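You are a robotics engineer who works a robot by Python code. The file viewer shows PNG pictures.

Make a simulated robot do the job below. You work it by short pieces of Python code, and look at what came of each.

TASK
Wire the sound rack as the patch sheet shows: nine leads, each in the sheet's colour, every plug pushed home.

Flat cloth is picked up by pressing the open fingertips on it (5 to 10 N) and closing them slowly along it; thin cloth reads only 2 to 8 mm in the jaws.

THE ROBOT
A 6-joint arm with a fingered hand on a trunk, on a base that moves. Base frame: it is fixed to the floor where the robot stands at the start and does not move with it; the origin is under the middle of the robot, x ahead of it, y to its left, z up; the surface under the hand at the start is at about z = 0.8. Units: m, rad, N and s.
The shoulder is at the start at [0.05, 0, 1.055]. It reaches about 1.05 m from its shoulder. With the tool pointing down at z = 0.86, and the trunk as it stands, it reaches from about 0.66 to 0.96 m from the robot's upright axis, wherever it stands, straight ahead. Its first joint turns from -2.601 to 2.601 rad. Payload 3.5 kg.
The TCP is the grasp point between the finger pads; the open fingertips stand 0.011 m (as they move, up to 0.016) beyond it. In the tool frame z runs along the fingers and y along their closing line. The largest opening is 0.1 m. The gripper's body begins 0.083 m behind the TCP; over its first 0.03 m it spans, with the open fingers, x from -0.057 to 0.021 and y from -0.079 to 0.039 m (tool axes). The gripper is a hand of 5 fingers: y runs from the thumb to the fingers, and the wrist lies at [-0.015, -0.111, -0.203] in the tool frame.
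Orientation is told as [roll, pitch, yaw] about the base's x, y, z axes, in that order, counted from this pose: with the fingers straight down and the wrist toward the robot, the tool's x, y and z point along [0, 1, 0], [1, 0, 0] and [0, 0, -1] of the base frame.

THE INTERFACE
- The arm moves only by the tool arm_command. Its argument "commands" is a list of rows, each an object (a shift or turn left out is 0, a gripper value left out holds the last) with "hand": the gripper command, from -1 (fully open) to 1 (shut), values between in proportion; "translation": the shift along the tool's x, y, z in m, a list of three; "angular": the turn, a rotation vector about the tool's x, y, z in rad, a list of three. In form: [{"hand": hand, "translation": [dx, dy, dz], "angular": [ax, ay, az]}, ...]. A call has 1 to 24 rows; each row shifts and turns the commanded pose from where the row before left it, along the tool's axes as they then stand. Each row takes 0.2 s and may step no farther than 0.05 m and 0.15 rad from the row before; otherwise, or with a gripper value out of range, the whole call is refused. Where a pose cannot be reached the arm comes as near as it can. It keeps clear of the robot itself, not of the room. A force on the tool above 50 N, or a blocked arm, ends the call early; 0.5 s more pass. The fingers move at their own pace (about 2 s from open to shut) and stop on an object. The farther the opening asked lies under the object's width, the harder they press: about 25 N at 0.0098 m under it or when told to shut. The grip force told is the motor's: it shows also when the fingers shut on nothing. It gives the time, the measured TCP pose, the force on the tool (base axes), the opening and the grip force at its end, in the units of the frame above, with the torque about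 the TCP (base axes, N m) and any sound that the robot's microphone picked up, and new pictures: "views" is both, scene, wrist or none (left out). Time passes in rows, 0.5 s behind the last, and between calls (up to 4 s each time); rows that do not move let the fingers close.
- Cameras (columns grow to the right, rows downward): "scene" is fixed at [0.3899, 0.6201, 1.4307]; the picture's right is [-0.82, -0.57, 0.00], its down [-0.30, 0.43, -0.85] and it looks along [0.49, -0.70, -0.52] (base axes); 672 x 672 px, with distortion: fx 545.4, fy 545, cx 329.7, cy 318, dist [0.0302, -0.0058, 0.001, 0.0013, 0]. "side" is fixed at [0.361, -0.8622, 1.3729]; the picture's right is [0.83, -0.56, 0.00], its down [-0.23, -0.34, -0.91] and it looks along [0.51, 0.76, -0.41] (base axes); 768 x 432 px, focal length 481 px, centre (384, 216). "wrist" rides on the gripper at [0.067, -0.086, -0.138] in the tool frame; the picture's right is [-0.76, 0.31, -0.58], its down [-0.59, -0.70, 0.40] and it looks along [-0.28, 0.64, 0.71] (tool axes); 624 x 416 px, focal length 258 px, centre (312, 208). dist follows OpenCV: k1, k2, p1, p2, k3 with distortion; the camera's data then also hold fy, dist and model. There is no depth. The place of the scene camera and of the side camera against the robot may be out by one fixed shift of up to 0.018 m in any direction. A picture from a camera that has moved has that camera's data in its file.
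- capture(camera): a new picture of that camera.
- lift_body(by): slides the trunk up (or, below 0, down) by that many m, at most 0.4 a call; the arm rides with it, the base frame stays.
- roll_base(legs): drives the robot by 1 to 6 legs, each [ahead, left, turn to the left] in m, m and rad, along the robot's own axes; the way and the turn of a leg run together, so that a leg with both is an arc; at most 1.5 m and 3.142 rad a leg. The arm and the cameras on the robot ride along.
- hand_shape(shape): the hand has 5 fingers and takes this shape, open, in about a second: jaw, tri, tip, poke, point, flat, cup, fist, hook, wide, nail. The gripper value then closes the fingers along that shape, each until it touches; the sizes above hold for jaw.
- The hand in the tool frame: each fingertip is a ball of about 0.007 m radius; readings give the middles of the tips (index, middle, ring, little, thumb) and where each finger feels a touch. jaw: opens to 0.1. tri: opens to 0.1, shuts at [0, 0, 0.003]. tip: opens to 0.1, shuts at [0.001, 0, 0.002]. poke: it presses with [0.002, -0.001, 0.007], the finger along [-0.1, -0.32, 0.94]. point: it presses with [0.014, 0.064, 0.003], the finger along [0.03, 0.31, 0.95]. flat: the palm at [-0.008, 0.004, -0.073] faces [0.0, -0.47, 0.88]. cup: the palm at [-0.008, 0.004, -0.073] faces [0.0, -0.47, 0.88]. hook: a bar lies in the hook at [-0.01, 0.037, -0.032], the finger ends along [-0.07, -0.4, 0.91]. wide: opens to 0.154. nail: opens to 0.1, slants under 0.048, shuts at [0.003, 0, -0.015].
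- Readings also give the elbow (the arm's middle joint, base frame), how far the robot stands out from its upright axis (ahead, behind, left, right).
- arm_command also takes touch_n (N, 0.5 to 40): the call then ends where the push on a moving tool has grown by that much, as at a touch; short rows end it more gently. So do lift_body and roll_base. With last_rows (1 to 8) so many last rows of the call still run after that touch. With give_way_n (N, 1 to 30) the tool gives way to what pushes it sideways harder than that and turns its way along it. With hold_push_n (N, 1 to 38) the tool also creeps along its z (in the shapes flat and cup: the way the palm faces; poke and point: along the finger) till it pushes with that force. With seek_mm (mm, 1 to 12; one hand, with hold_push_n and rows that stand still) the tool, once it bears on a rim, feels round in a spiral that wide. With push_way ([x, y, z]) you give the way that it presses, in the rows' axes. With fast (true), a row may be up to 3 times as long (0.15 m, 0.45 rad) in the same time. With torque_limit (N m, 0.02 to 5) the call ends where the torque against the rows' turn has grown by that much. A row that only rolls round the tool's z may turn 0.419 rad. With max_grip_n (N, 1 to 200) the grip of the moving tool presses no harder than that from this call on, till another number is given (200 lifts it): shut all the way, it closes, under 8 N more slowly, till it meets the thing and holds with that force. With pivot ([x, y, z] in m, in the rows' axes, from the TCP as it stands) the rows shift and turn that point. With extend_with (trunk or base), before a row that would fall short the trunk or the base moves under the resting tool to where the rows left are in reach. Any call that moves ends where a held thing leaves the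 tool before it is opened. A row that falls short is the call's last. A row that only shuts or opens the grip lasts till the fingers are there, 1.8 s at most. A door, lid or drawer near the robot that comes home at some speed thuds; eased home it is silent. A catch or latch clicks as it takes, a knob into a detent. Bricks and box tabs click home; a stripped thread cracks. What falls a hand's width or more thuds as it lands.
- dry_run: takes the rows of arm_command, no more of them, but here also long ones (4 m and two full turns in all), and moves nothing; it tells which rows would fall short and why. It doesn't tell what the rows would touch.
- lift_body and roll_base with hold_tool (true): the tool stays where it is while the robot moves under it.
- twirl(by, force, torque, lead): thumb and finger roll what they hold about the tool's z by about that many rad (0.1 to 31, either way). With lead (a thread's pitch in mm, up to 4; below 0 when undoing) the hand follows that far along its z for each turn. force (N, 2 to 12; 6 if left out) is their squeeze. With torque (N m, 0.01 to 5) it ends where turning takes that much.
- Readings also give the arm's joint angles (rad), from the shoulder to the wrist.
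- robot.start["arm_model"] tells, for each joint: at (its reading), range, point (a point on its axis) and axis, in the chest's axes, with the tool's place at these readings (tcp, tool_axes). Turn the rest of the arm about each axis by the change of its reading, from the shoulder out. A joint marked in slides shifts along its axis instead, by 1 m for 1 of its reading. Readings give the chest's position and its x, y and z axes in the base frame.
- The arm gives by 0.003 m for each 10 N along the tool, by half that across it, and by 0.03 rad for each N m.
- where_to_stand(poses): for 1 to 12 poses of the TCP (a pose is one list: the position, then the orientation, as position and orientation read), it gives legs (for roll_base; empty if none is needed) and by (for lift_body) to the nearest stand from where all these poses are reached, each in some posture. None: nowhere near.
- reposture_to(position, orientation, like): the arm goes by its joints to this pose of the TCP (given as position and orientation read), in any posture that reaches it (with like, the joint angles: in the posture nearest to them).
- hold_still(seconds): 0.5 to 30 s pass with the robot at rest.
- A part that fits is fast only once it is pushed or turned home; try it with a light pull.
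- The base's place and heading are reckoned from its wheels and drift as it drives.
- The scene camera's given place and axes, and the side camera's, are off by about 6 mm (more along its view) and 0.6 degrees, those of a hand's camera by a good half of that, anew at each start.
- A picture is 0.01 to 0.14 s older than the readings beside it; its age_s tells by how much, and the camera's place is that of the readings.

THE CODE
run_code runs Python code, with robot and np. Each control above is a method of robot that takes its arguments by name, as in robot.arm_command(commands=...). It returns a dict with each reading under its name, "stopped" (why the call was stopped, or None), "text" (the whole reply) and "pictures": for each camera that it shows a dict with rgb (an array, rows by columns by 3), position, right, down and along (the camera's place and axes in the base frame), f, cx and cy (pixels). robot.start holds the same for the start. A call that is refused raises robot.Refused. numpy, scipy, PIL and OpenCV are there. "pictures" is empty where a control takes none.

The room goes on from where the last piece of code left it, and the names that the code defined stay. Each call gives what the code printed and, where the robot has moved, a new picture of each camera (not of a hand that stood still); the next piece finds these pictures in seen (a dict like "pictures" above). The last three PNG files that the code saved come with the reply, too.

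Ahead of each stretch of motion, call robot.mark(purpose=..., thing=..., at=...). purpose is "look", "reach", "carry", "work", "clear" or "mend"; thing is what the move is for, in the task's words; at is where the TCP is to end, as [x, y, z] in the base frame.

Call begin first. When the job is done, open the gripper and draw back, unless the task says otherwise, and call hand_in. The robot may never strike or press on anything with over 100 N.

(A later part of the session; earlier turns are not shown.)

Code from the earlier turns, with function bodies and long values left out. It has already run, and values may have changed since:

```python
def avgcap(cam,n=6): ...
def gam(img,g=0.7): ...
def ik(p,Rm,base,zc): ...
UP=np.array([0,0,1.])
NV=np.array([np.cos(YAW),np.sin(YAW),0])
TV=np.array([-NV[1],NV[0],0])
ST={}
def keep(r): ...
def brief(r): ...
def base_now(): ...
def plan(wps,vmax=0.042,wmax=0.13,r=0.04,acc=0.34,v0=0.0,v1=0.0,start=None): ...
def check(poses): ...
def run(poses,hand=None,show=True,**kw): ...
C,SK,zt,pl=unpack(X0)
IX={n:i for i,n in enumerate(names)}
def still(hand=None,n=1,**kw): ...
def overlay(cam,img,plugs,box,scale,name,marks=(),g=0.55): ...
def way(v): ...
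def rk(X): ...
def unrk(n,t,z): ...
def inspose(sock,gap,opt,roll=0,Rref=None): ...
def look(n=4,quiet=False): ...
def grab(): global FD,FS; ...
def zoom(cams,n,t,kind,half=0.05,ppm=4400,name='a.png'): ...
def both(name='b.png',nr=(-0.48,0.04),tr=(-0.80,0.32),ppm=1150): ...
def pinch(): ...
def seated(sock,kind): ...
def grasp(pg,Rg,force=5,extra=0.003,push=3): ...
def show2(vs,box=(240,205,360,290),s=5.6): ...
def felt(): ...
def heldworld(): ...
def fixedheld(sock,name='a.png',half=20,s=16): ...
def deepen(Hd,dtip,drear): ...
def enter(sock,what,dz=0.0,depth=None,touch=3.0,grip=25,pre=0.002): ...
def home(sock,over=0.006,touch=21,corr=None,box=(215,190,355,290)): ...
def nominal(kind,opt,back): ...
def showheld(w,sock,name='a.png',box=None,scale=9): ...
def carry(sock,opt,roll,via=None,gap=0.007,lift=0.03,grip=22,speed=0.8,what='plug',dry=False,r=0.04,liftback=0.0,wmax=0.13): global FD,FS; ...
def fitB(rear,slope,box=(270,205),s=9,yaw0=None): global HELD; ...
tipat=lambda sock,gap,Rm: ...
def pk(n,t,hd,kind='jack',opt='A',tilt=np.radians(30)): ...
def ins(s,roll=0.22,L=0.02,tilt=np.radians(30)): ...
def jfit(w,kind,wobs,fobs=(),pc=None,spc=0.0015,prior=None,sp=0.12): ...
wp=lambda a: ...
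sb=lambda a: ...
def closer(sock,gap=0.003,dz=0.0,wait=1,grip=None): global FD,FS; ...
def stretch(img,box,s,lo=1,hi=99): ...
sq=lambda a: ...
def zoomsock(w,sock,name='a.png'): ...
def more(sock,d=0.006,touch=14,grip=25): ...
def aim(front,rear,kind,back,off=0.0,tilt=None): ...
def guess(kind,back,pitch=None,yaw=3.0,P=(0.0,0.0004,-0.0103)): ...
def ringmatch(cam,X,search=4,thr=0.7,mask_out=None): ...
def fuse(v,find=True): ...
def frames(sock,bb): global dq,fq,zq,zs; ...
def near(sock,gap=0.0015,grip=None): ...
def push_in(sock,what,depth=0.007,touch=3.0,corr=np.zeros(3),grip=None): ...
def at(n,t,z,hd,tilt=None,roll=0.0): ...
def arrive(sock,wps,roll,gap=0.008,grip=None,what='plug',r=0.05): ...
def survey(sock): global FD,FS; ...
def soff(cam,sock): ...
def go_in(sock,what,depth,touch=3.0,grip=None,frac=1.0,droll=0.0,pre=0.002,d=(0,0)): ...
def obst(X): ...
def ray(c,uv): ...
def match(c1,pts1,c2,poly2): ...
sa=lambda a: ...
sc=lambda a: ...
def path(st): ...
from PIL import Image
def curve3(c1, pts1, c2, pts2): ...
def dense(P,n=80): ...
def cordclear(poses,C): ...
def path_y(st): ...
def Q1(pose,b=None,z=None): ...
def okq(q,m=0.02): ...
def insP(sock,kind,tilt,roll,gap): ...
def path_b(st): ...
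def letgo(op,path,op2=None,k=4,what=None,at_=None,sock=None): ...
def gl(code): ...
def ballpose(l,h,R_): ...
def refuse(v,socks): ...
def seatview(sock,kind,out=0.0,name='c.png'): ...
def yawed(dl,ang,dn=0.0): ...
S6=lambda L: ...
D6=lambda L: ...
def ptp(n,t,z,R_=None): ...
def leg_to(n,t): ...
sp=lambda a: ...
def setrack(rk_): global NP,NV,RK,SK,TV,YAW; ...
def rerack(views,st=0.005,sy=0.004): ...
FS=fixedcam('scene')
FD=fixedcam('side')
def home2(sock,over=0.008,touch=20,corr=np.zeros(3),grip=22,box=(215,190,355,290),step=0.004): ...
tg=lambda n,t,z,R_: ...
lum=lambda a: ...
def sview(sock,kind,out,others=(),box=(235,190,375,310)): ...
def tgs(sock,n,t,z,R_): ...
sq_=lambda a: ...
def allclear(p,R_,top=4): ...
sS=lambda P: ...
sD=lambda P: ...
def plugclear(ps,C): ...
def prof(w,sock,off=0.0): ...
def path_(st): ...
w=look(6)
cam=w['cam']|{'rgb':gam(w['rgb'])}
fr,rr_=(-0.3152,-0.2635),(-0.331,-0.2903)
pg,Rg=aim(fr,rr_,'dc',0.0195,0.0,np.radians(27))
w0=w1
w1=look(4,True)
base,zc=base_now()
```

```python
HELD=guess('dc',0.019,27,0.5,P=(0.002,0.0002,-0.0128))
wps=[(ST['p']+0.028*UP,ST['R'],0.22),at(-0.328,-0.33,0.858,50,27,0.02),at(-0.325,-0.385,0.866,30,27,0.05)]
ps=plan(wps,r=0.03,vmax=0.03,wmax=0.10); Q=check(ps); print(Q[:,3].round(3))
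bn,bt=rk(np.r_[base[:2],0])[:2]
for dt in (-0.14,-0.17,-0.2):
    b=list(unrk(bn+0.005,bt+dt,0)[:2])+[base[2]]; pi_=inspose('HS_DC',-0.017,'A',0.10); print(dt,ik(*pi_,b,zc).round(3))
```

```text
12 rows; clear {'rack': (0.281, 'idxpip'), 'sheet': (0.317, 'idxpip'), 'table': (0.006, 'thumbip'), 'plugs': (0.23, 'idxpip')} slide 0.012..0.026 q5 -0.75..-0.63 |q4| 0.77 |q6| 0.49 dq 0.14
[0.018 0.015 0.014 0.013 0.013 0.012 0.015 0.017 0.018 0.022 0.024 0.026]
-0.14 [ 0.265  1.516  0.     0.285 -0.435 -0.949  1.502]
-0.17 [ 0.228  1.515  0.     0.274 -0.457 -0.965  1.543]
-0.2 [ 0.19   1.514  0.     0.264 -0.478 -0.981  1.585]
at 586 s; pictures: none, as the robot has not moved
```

```python
robot.mark(purpose="carry",thing="black lead plug to HEADSETS DC",at=[float(x) for x in inspose('HS_DC',0.008,'A',0.10)[0]])
r=run(ps,1.0,max_grip_n=12)
w0=w1; w1=look(4,True); print(rk(pinch())); show2((w0,w1),(250,205,370,290),5.8); grab(); both('b.png')
```

```text
time: 588.4 | position: [0.7751, -0.2955, 0.8499] | orientation: [0.469, 0.052, -0.934] | contact_force: [-0.9, -0.3, -1.0] | wrist_torque: [0.04, 0.01, -0.05] | opening: 0.0041 | finger_force: 12.1 | fingertips: [[0.0038, 0.0086, -0.0165], [-0.0077, -0.0157, -0.0491], [-0.0225, -0.0194, -0.055], [-0.031, -0.0159, -0.0616], [0.0027, -0.0114, -0.0151]] | touch: [[0.0044, 0.0051, -0.0143], -, -, -, [0.0034, -0.0062, -0.0122]] | joint angles: [0.616, 1.321, 0.0, 0.024, 0.305, -0.627, 0.293] | joints allow a turn about the tool's z of: [2.793, -3.142]
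   off target mm [-0.9  0.4 -1.5] rad [ 0.     0.003 -0.003]
[-0.3255 -0.3843  0.8649]
at 588 s; pictures: scene, wrist, side, a.png, b.png
```

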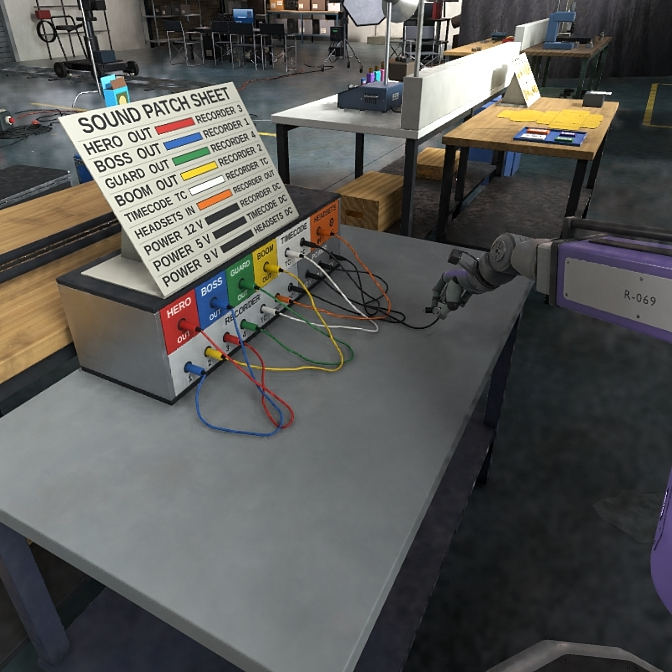

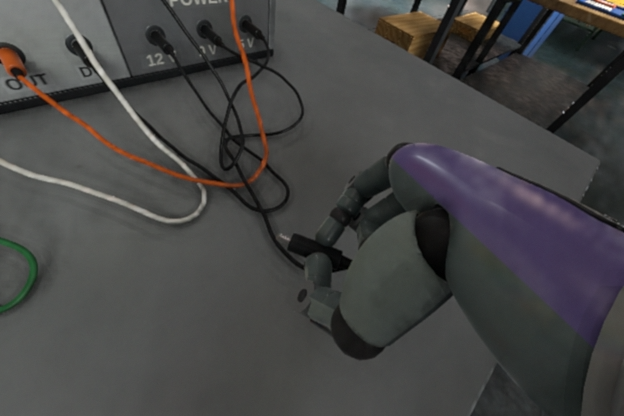

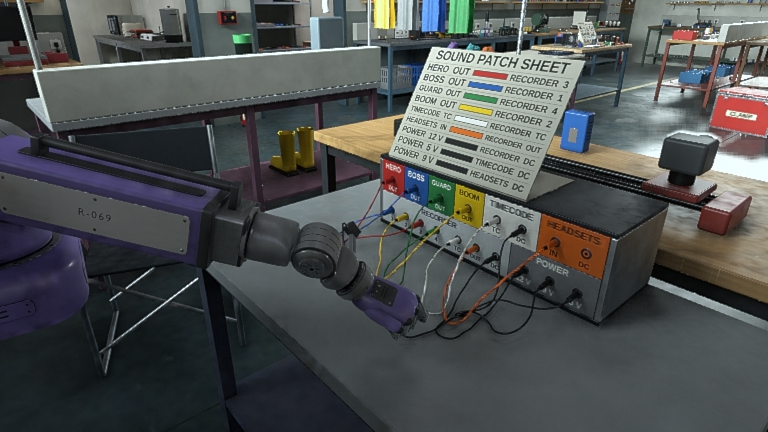

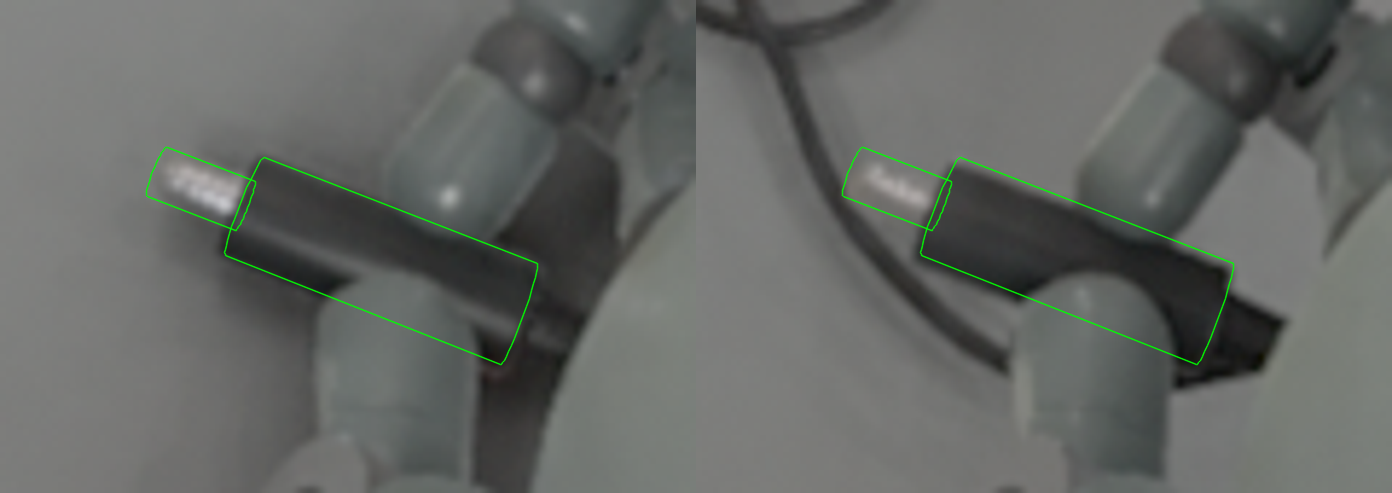

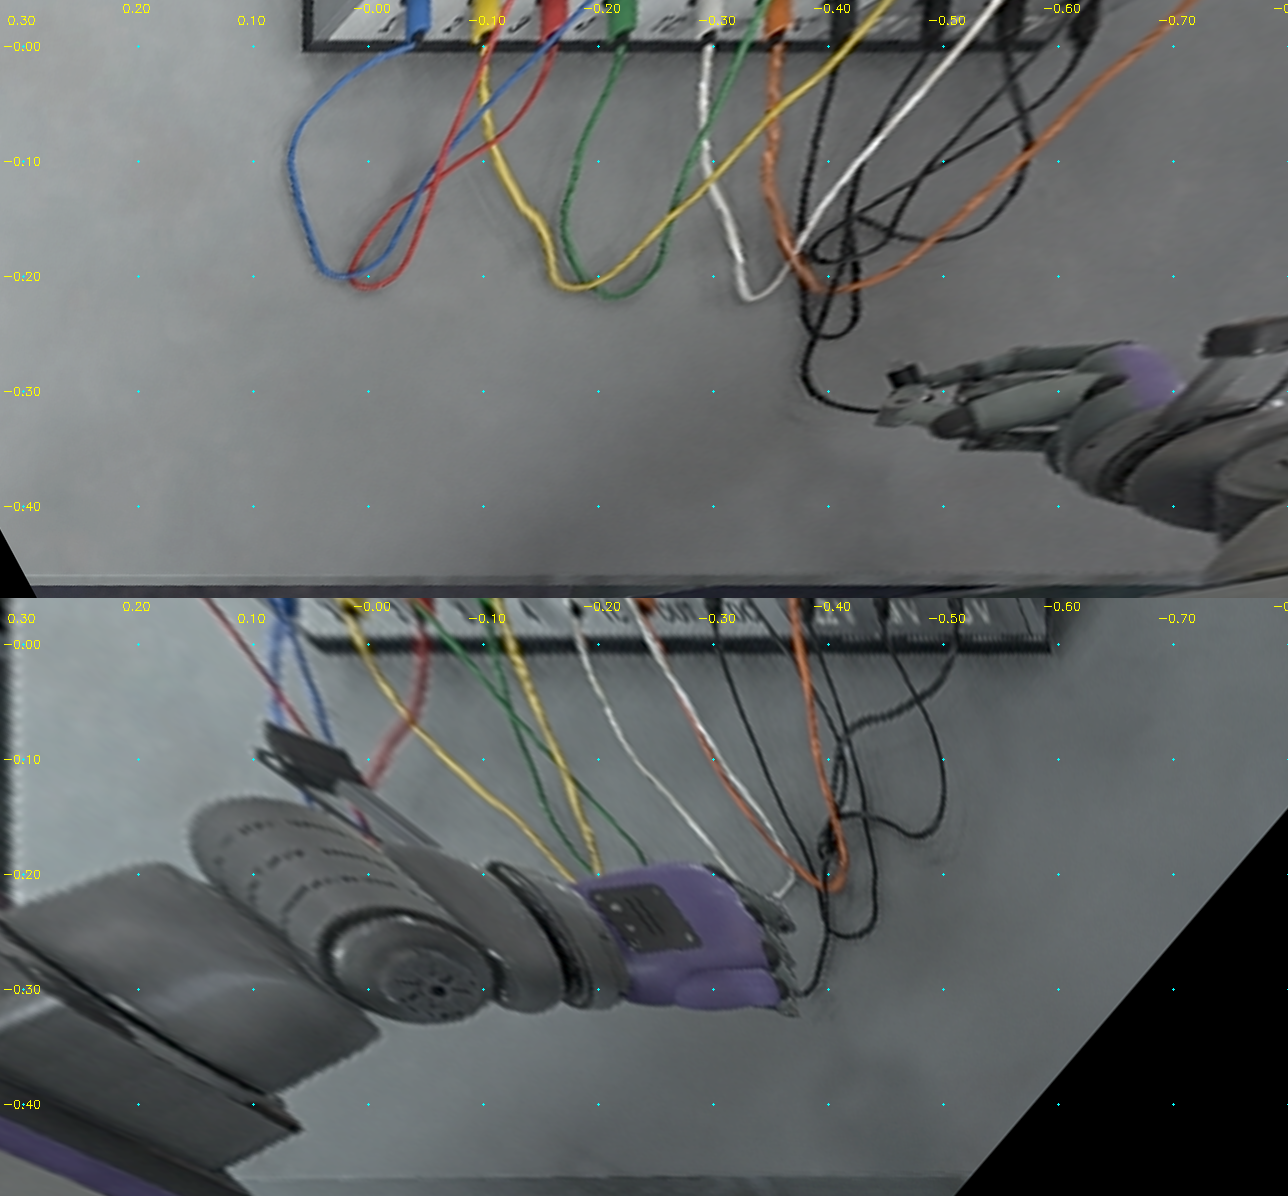

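```python
wpre=w1
lg=leg_to(bn+0.005,bt-0.16); print(lg)
r=keep(robot.roll_base(legs=[lg])); brief(r)
base,zc=base_now(); print(rk(np.r_[base[:2],0]),base)
w=look(8); print(rk(pinch())); show2((wpre,w),(250,205,370,290),5.8); grab(); both('b.png')
def plugsin(v):
    return [seated(s,k) for s,k in (('R_DC','dc'),('P12','dc'),('P9','dc'),('P5','dc'),('R_OUT','mini'))]
Image.fromarray(np.vstack([overlay(v['cam'],v['rgb'],plugsin(v),(0,0,320,110),5,None,marks=[SK[IX[s]] for s in ('R_DC','P12','P9','P5')],g=0.5) for v in (wpre,w)])).save('c.png')
```

```text
[0.025068413167129946, -0.1577435330695754, 0.0]
time: 590.1 | position: [0.7971, -0.4532, 0.8497] | orientation: [0.469, 0.052, -0.934] | contact_force: [0.9, -0.2, -0.7] | wrist_torque: [0.01, -0.04, -0.01] | opening: 0.0042 | finger_force: 11.7 | fingertips: [[0.0038, 0.0086, -0.0165], [-0.0077, -0.0157, -0.0491], [-0.0225, -0.0194, -0.055], [-0.031, -0.0159, -0.0616], [0.0027, -0.0114, -0.0151]] | touch: [[0.0039, 0.005, -0.0137], -, -, -, [0.0023, -0.0064, -0.0116]] | joint angles: [0.616, 1.321, 0.0, 0.024, 0.305, -0.627, 0.291]
[-0.8671 -0.1671  0.    ] [0.209, -0.145, np.float64(-0.014100475565137511)]
look: socks [] d [ 0.2  0.3 -0.2 -1.  -0.7  0.1] res []
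[-0.3221 -0.5434  0.8641]
at 590 s; pictures: scene, wrist, side, a.png, b.png, c.png
```

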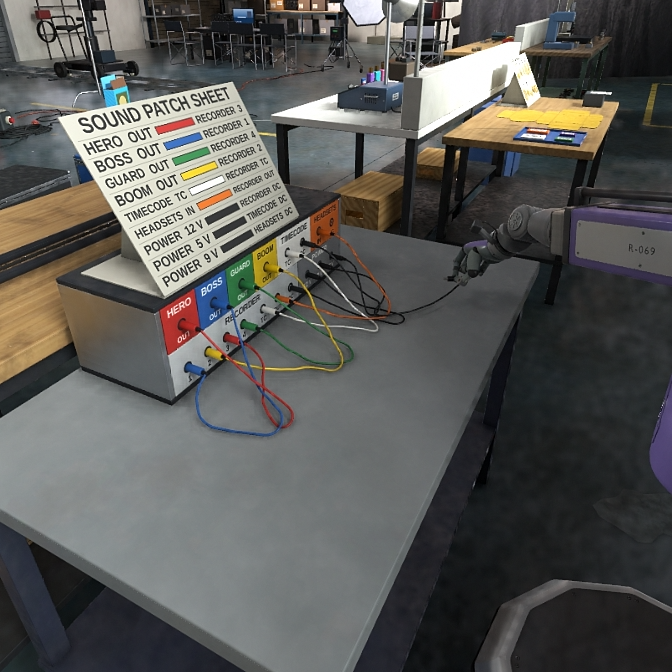

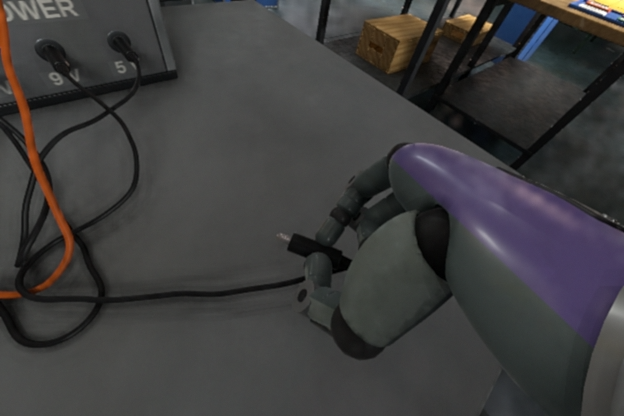

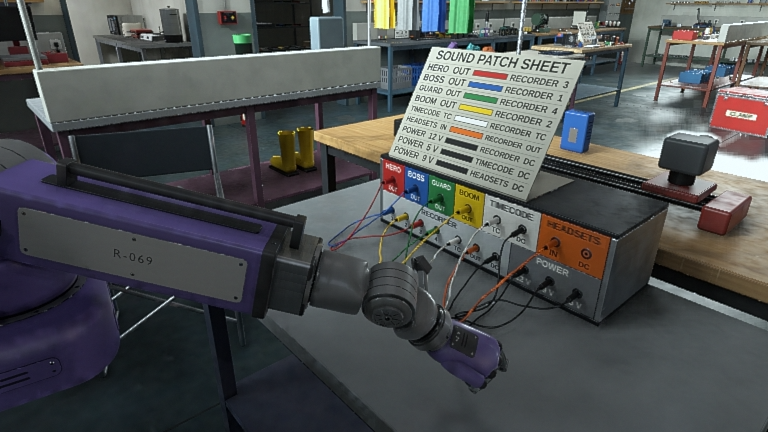

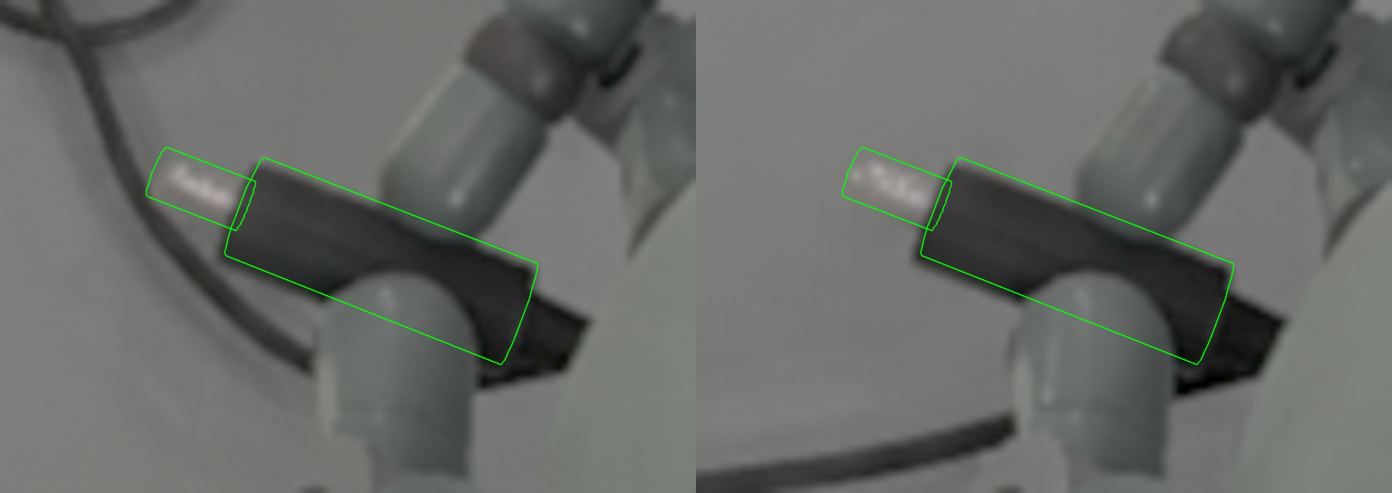

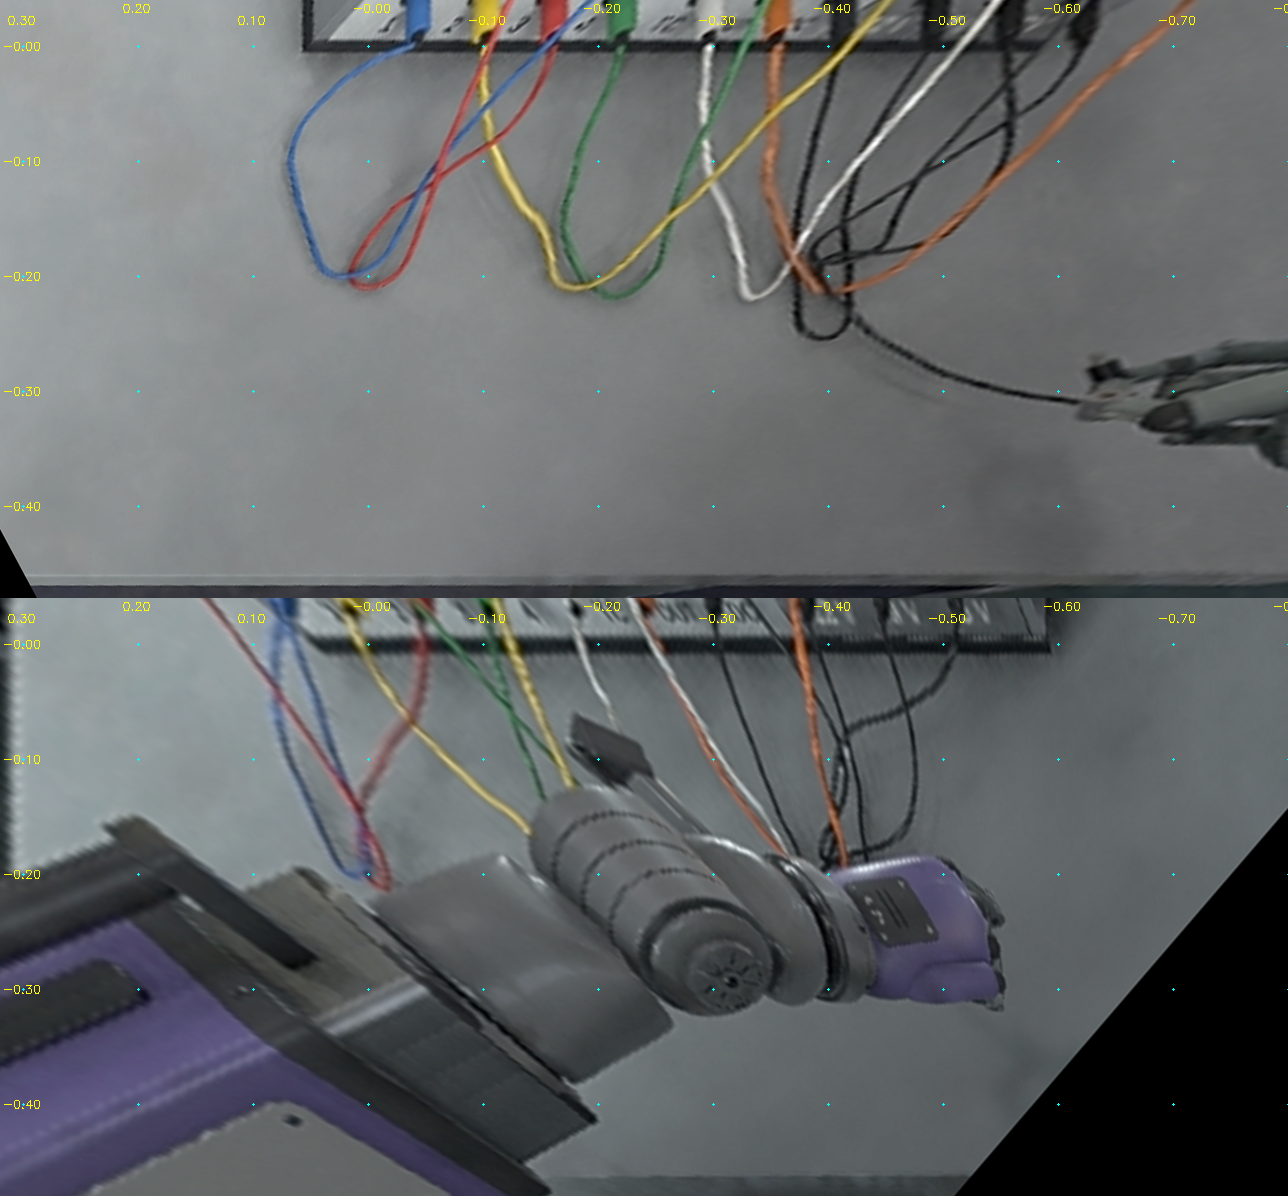

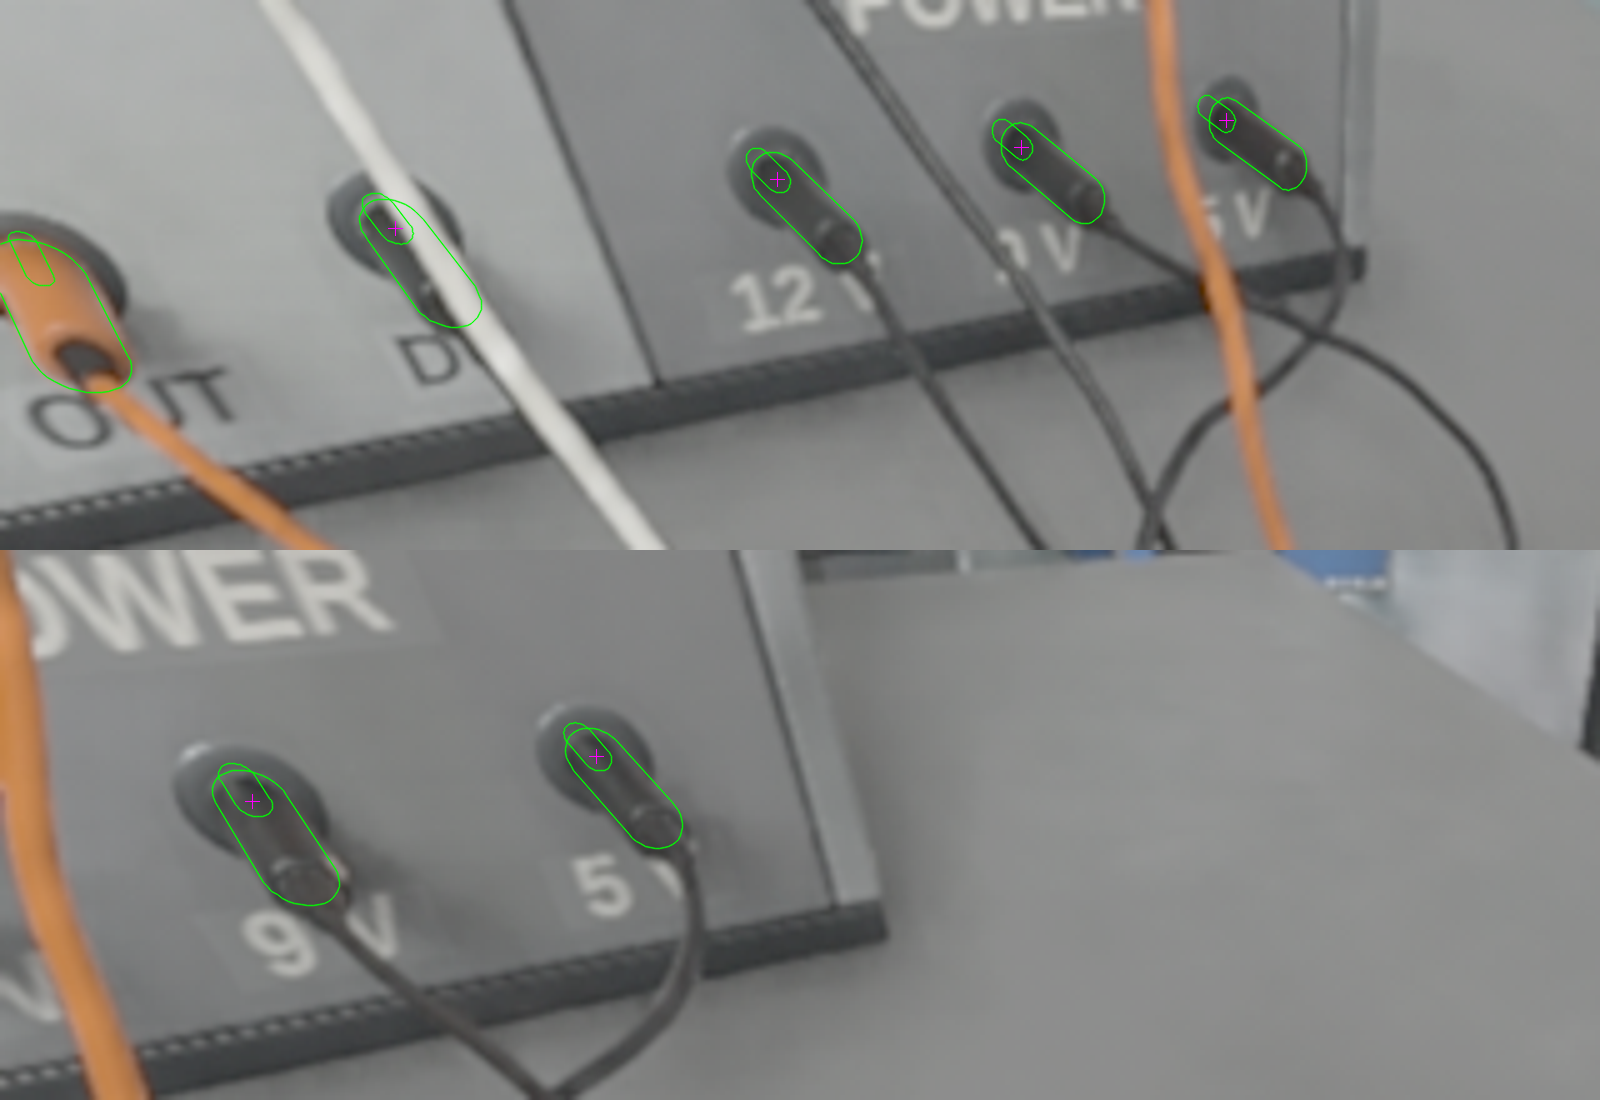

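```python
Image.fromarray(gam(w['rgb'],0.5)).crop((0,130,200,360)).resize((1000,1150),Image.BICUBIC).save('a.png')
Image.fromarray(gam(wpre['rgb'],0.5)).crop((170,100,320,260)).resize((1050,1120),Image.BICUBIC).save('b.png')
FS['rgb']=avgcap('scene',8)['rgb']
Image.fromarray(gam(FS['rgb'],0.6)).crop((300,220,480,345)).resize((1440,1000),Image.BICUBIC).save('c.png')
```

```text
at 590 s; pictures: a.png, b.png, c.png
```

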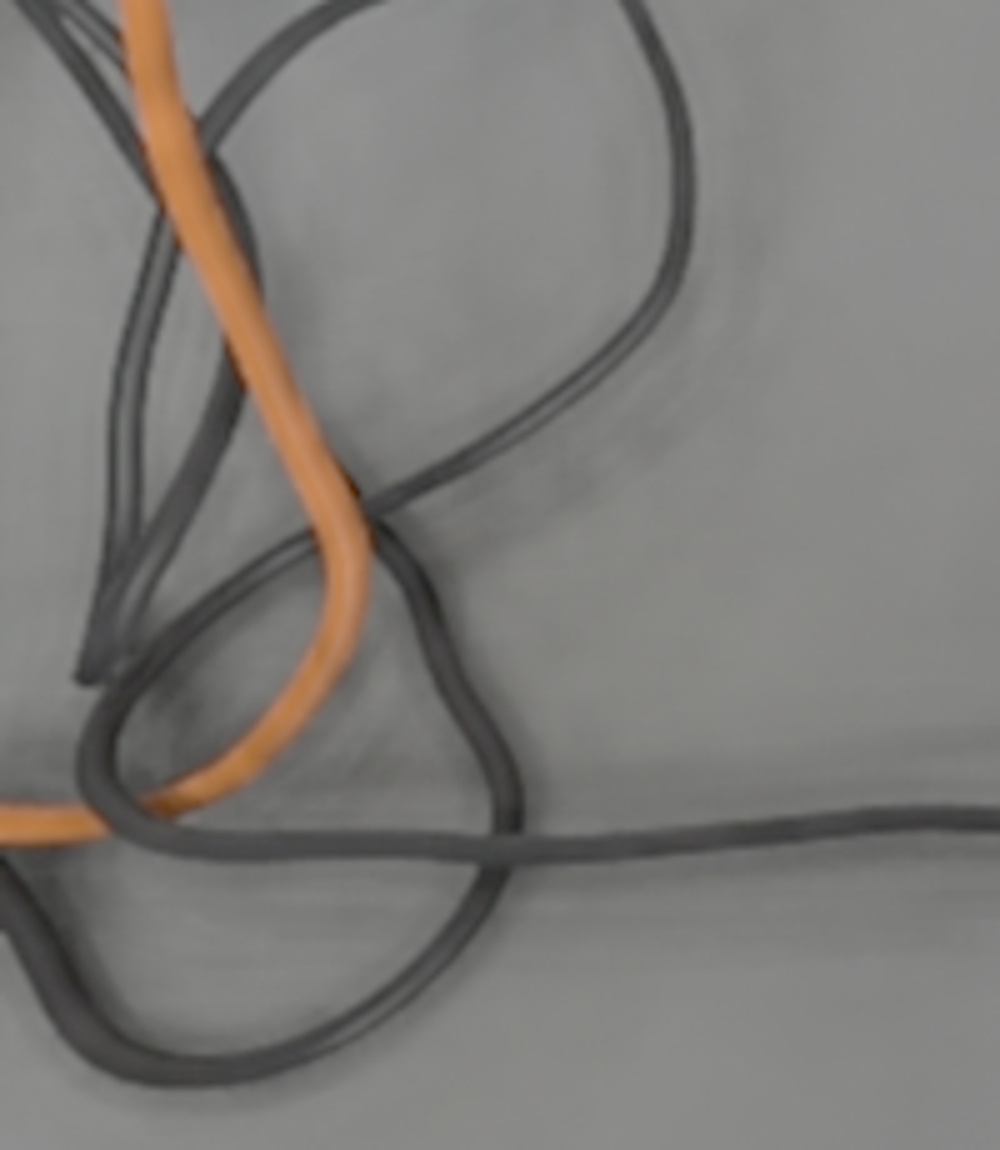

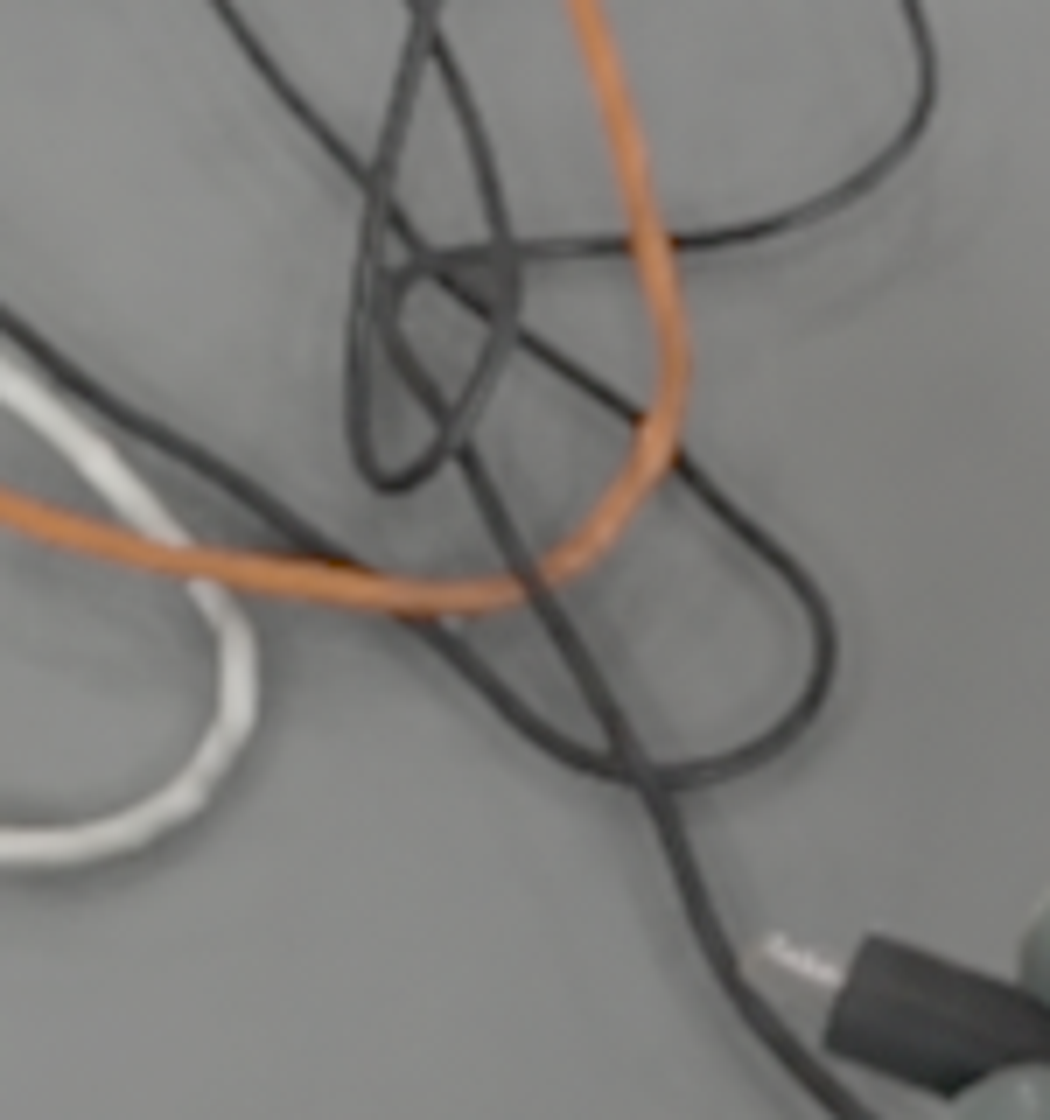

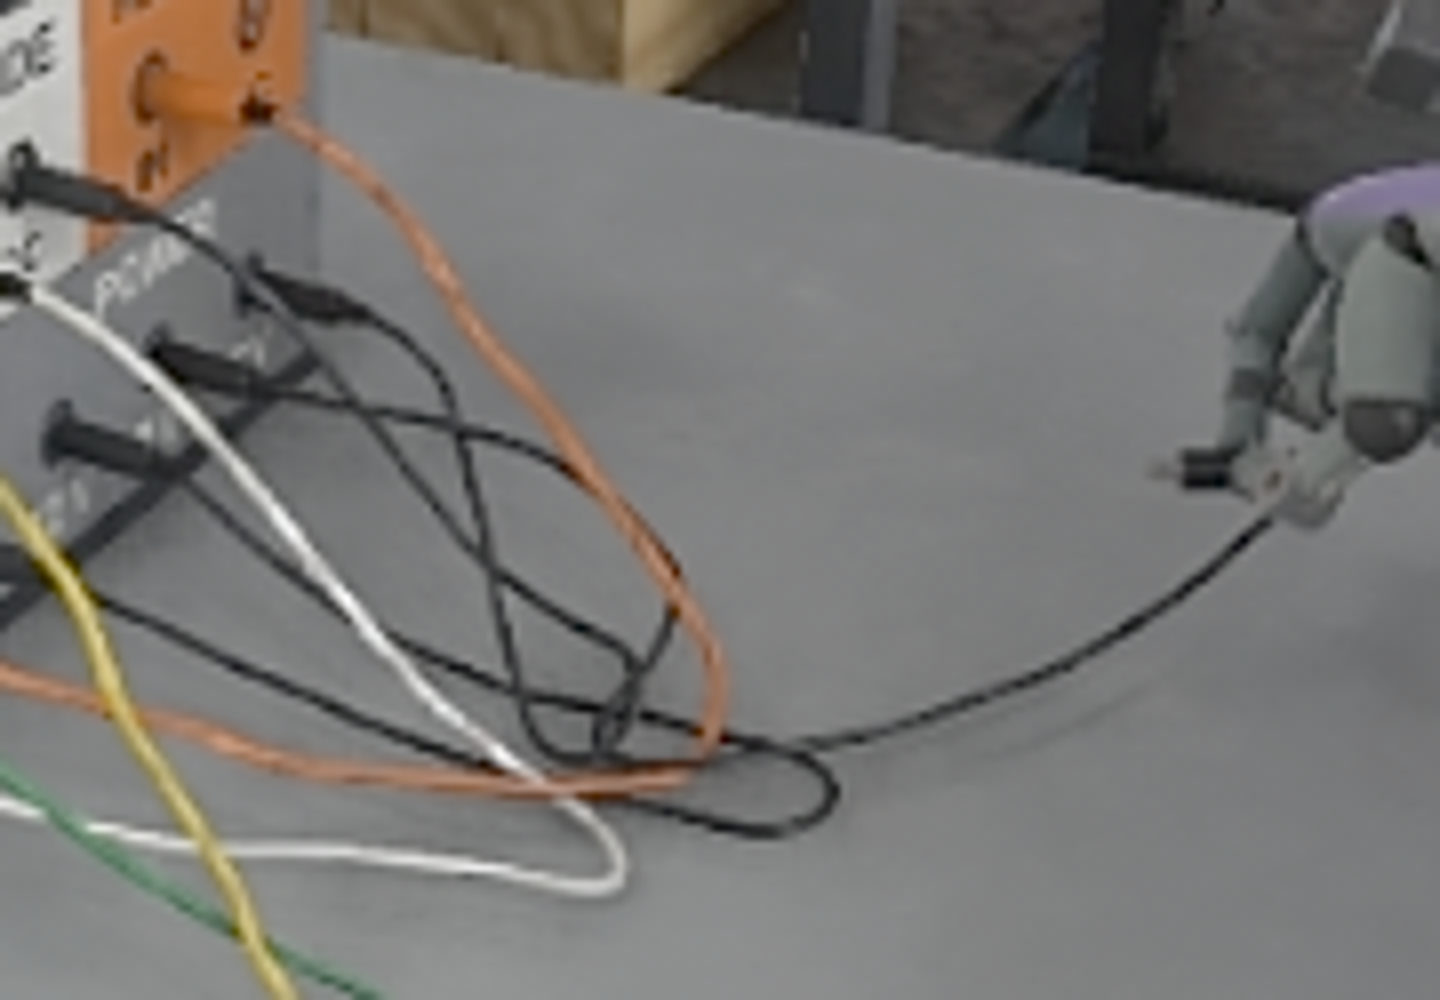

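```python
sS=lambda P:[(300+x/8-0.45,220+y/8-0.45) for x,y in P]; sD=lambda P:[(400+x/8-0.45,220+y/8-0.45) for x,y in P]
OU=dense(curve3(FS,sS([(275,118),(370,185),(440,280),(520,380),(600,480),(680,595),(718,680)]),FD,sD([(1150,228),(1040,310),(900,415),(780,515),(660,610),(560,720),(500,790)])))
print(np.array([rk(x) for x in OU[::13]]).round(3).tolist())
wps=[at(-0.20,-0.552,0.915,8,27,0.08)]
pp,Rp=inspose('HS_DC',0.008,'A',0.11)
ps=plan(wps+[(pp-0.02*NV,Rp,0.8),(pp,Rp,0.35)],r=0.06); Q=check(ps); cc_=cordclear(ps+[inspose('HS_DC',-0.01,'A',0.11)],OU); print(cc_,plugclear(ps,OU))
assert cc_[0]>0.003
w=arrive('HS_DC',wps,0.11,what='black lead plug to HEADSETS DC',r=0.06,grip=12)
```

```text
[[-0.041, -0.477, 0.94], [-0.074, -0.471, 0.928], [-0.102, -0.46, 0.909], [-0.133, -0.45, 0.889], [-0.162, -0.44, 0.869], [-0.191, -0.432, 0.844], [-0.207, -0.425, 0.824]]
12 rows; clear {'rack': (0.032, 'thumbip'), 'sheet': (0.088, 'cam'), 'table': (0.062, 'ringp'), 'plugs': (0.008, 'thumbip')} slide 0.028..0.254 q5 -0.95..-0.63 |q4| 0.43 |q6| 1.51 dq 0.26
(np.float64(0.0165), 'thumbip', 11) (np.float64(0.0655), np.float64(0.03), 11)
14 rows; clear {'rack': (0.01, 'thumbip'), 'sheet': (0.074, 'cam'), 'table': (0.062, 'ringp'), 'plugs': (0.008, 'thumbip')} slide 0.028..0.275 q5 -0.96..-0.63 |q4| 0.44 |q6| 1.52 dq 0.26
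time: 593.6 | position: [1.0808, -0.4212, 0.9278] | orientation: [0.473, 0.109, -1.442] | contact_force: [-0.1, -0.3, -0.5] | wrist_torque: [0.0, 0.02, -0.01] | opening: 0.0037 | finger_force: 11.7 | fingertips: [[0.0038, 0.0086, -0.0165], [-0.0077, -0.0157, -0.0491], [-0.0225, -0.0194, -0.055], [-0.031, -0.0159, -0.0616], [0.0038, -0.0113, -0.015]] | touch: [[0.0035, 0.0051, -0.0133], -, -, -, [0.0045, -0.006, -0.0103]] | joint angles: [0.26, 1.515, 0.0, 0.255, -0.426, -0.951, 1.499] | joints allow a turn about the tool's z of: [0.698, -0.873]
   off target mm [ 0.  -2.   0.4] rad [-0.001 -0.001  0.004]
look: socks [] d [-0.1 -0.  -0.  -0.1  1.1 -0.1] res []
tip-socket (n,t,z) mm [-8.3 -1.9  0.4] axis t,z deg [ 0.2 -0.1]
at 594 s; pictures: scene, wrist, side, a.png, b.png, c.png
```

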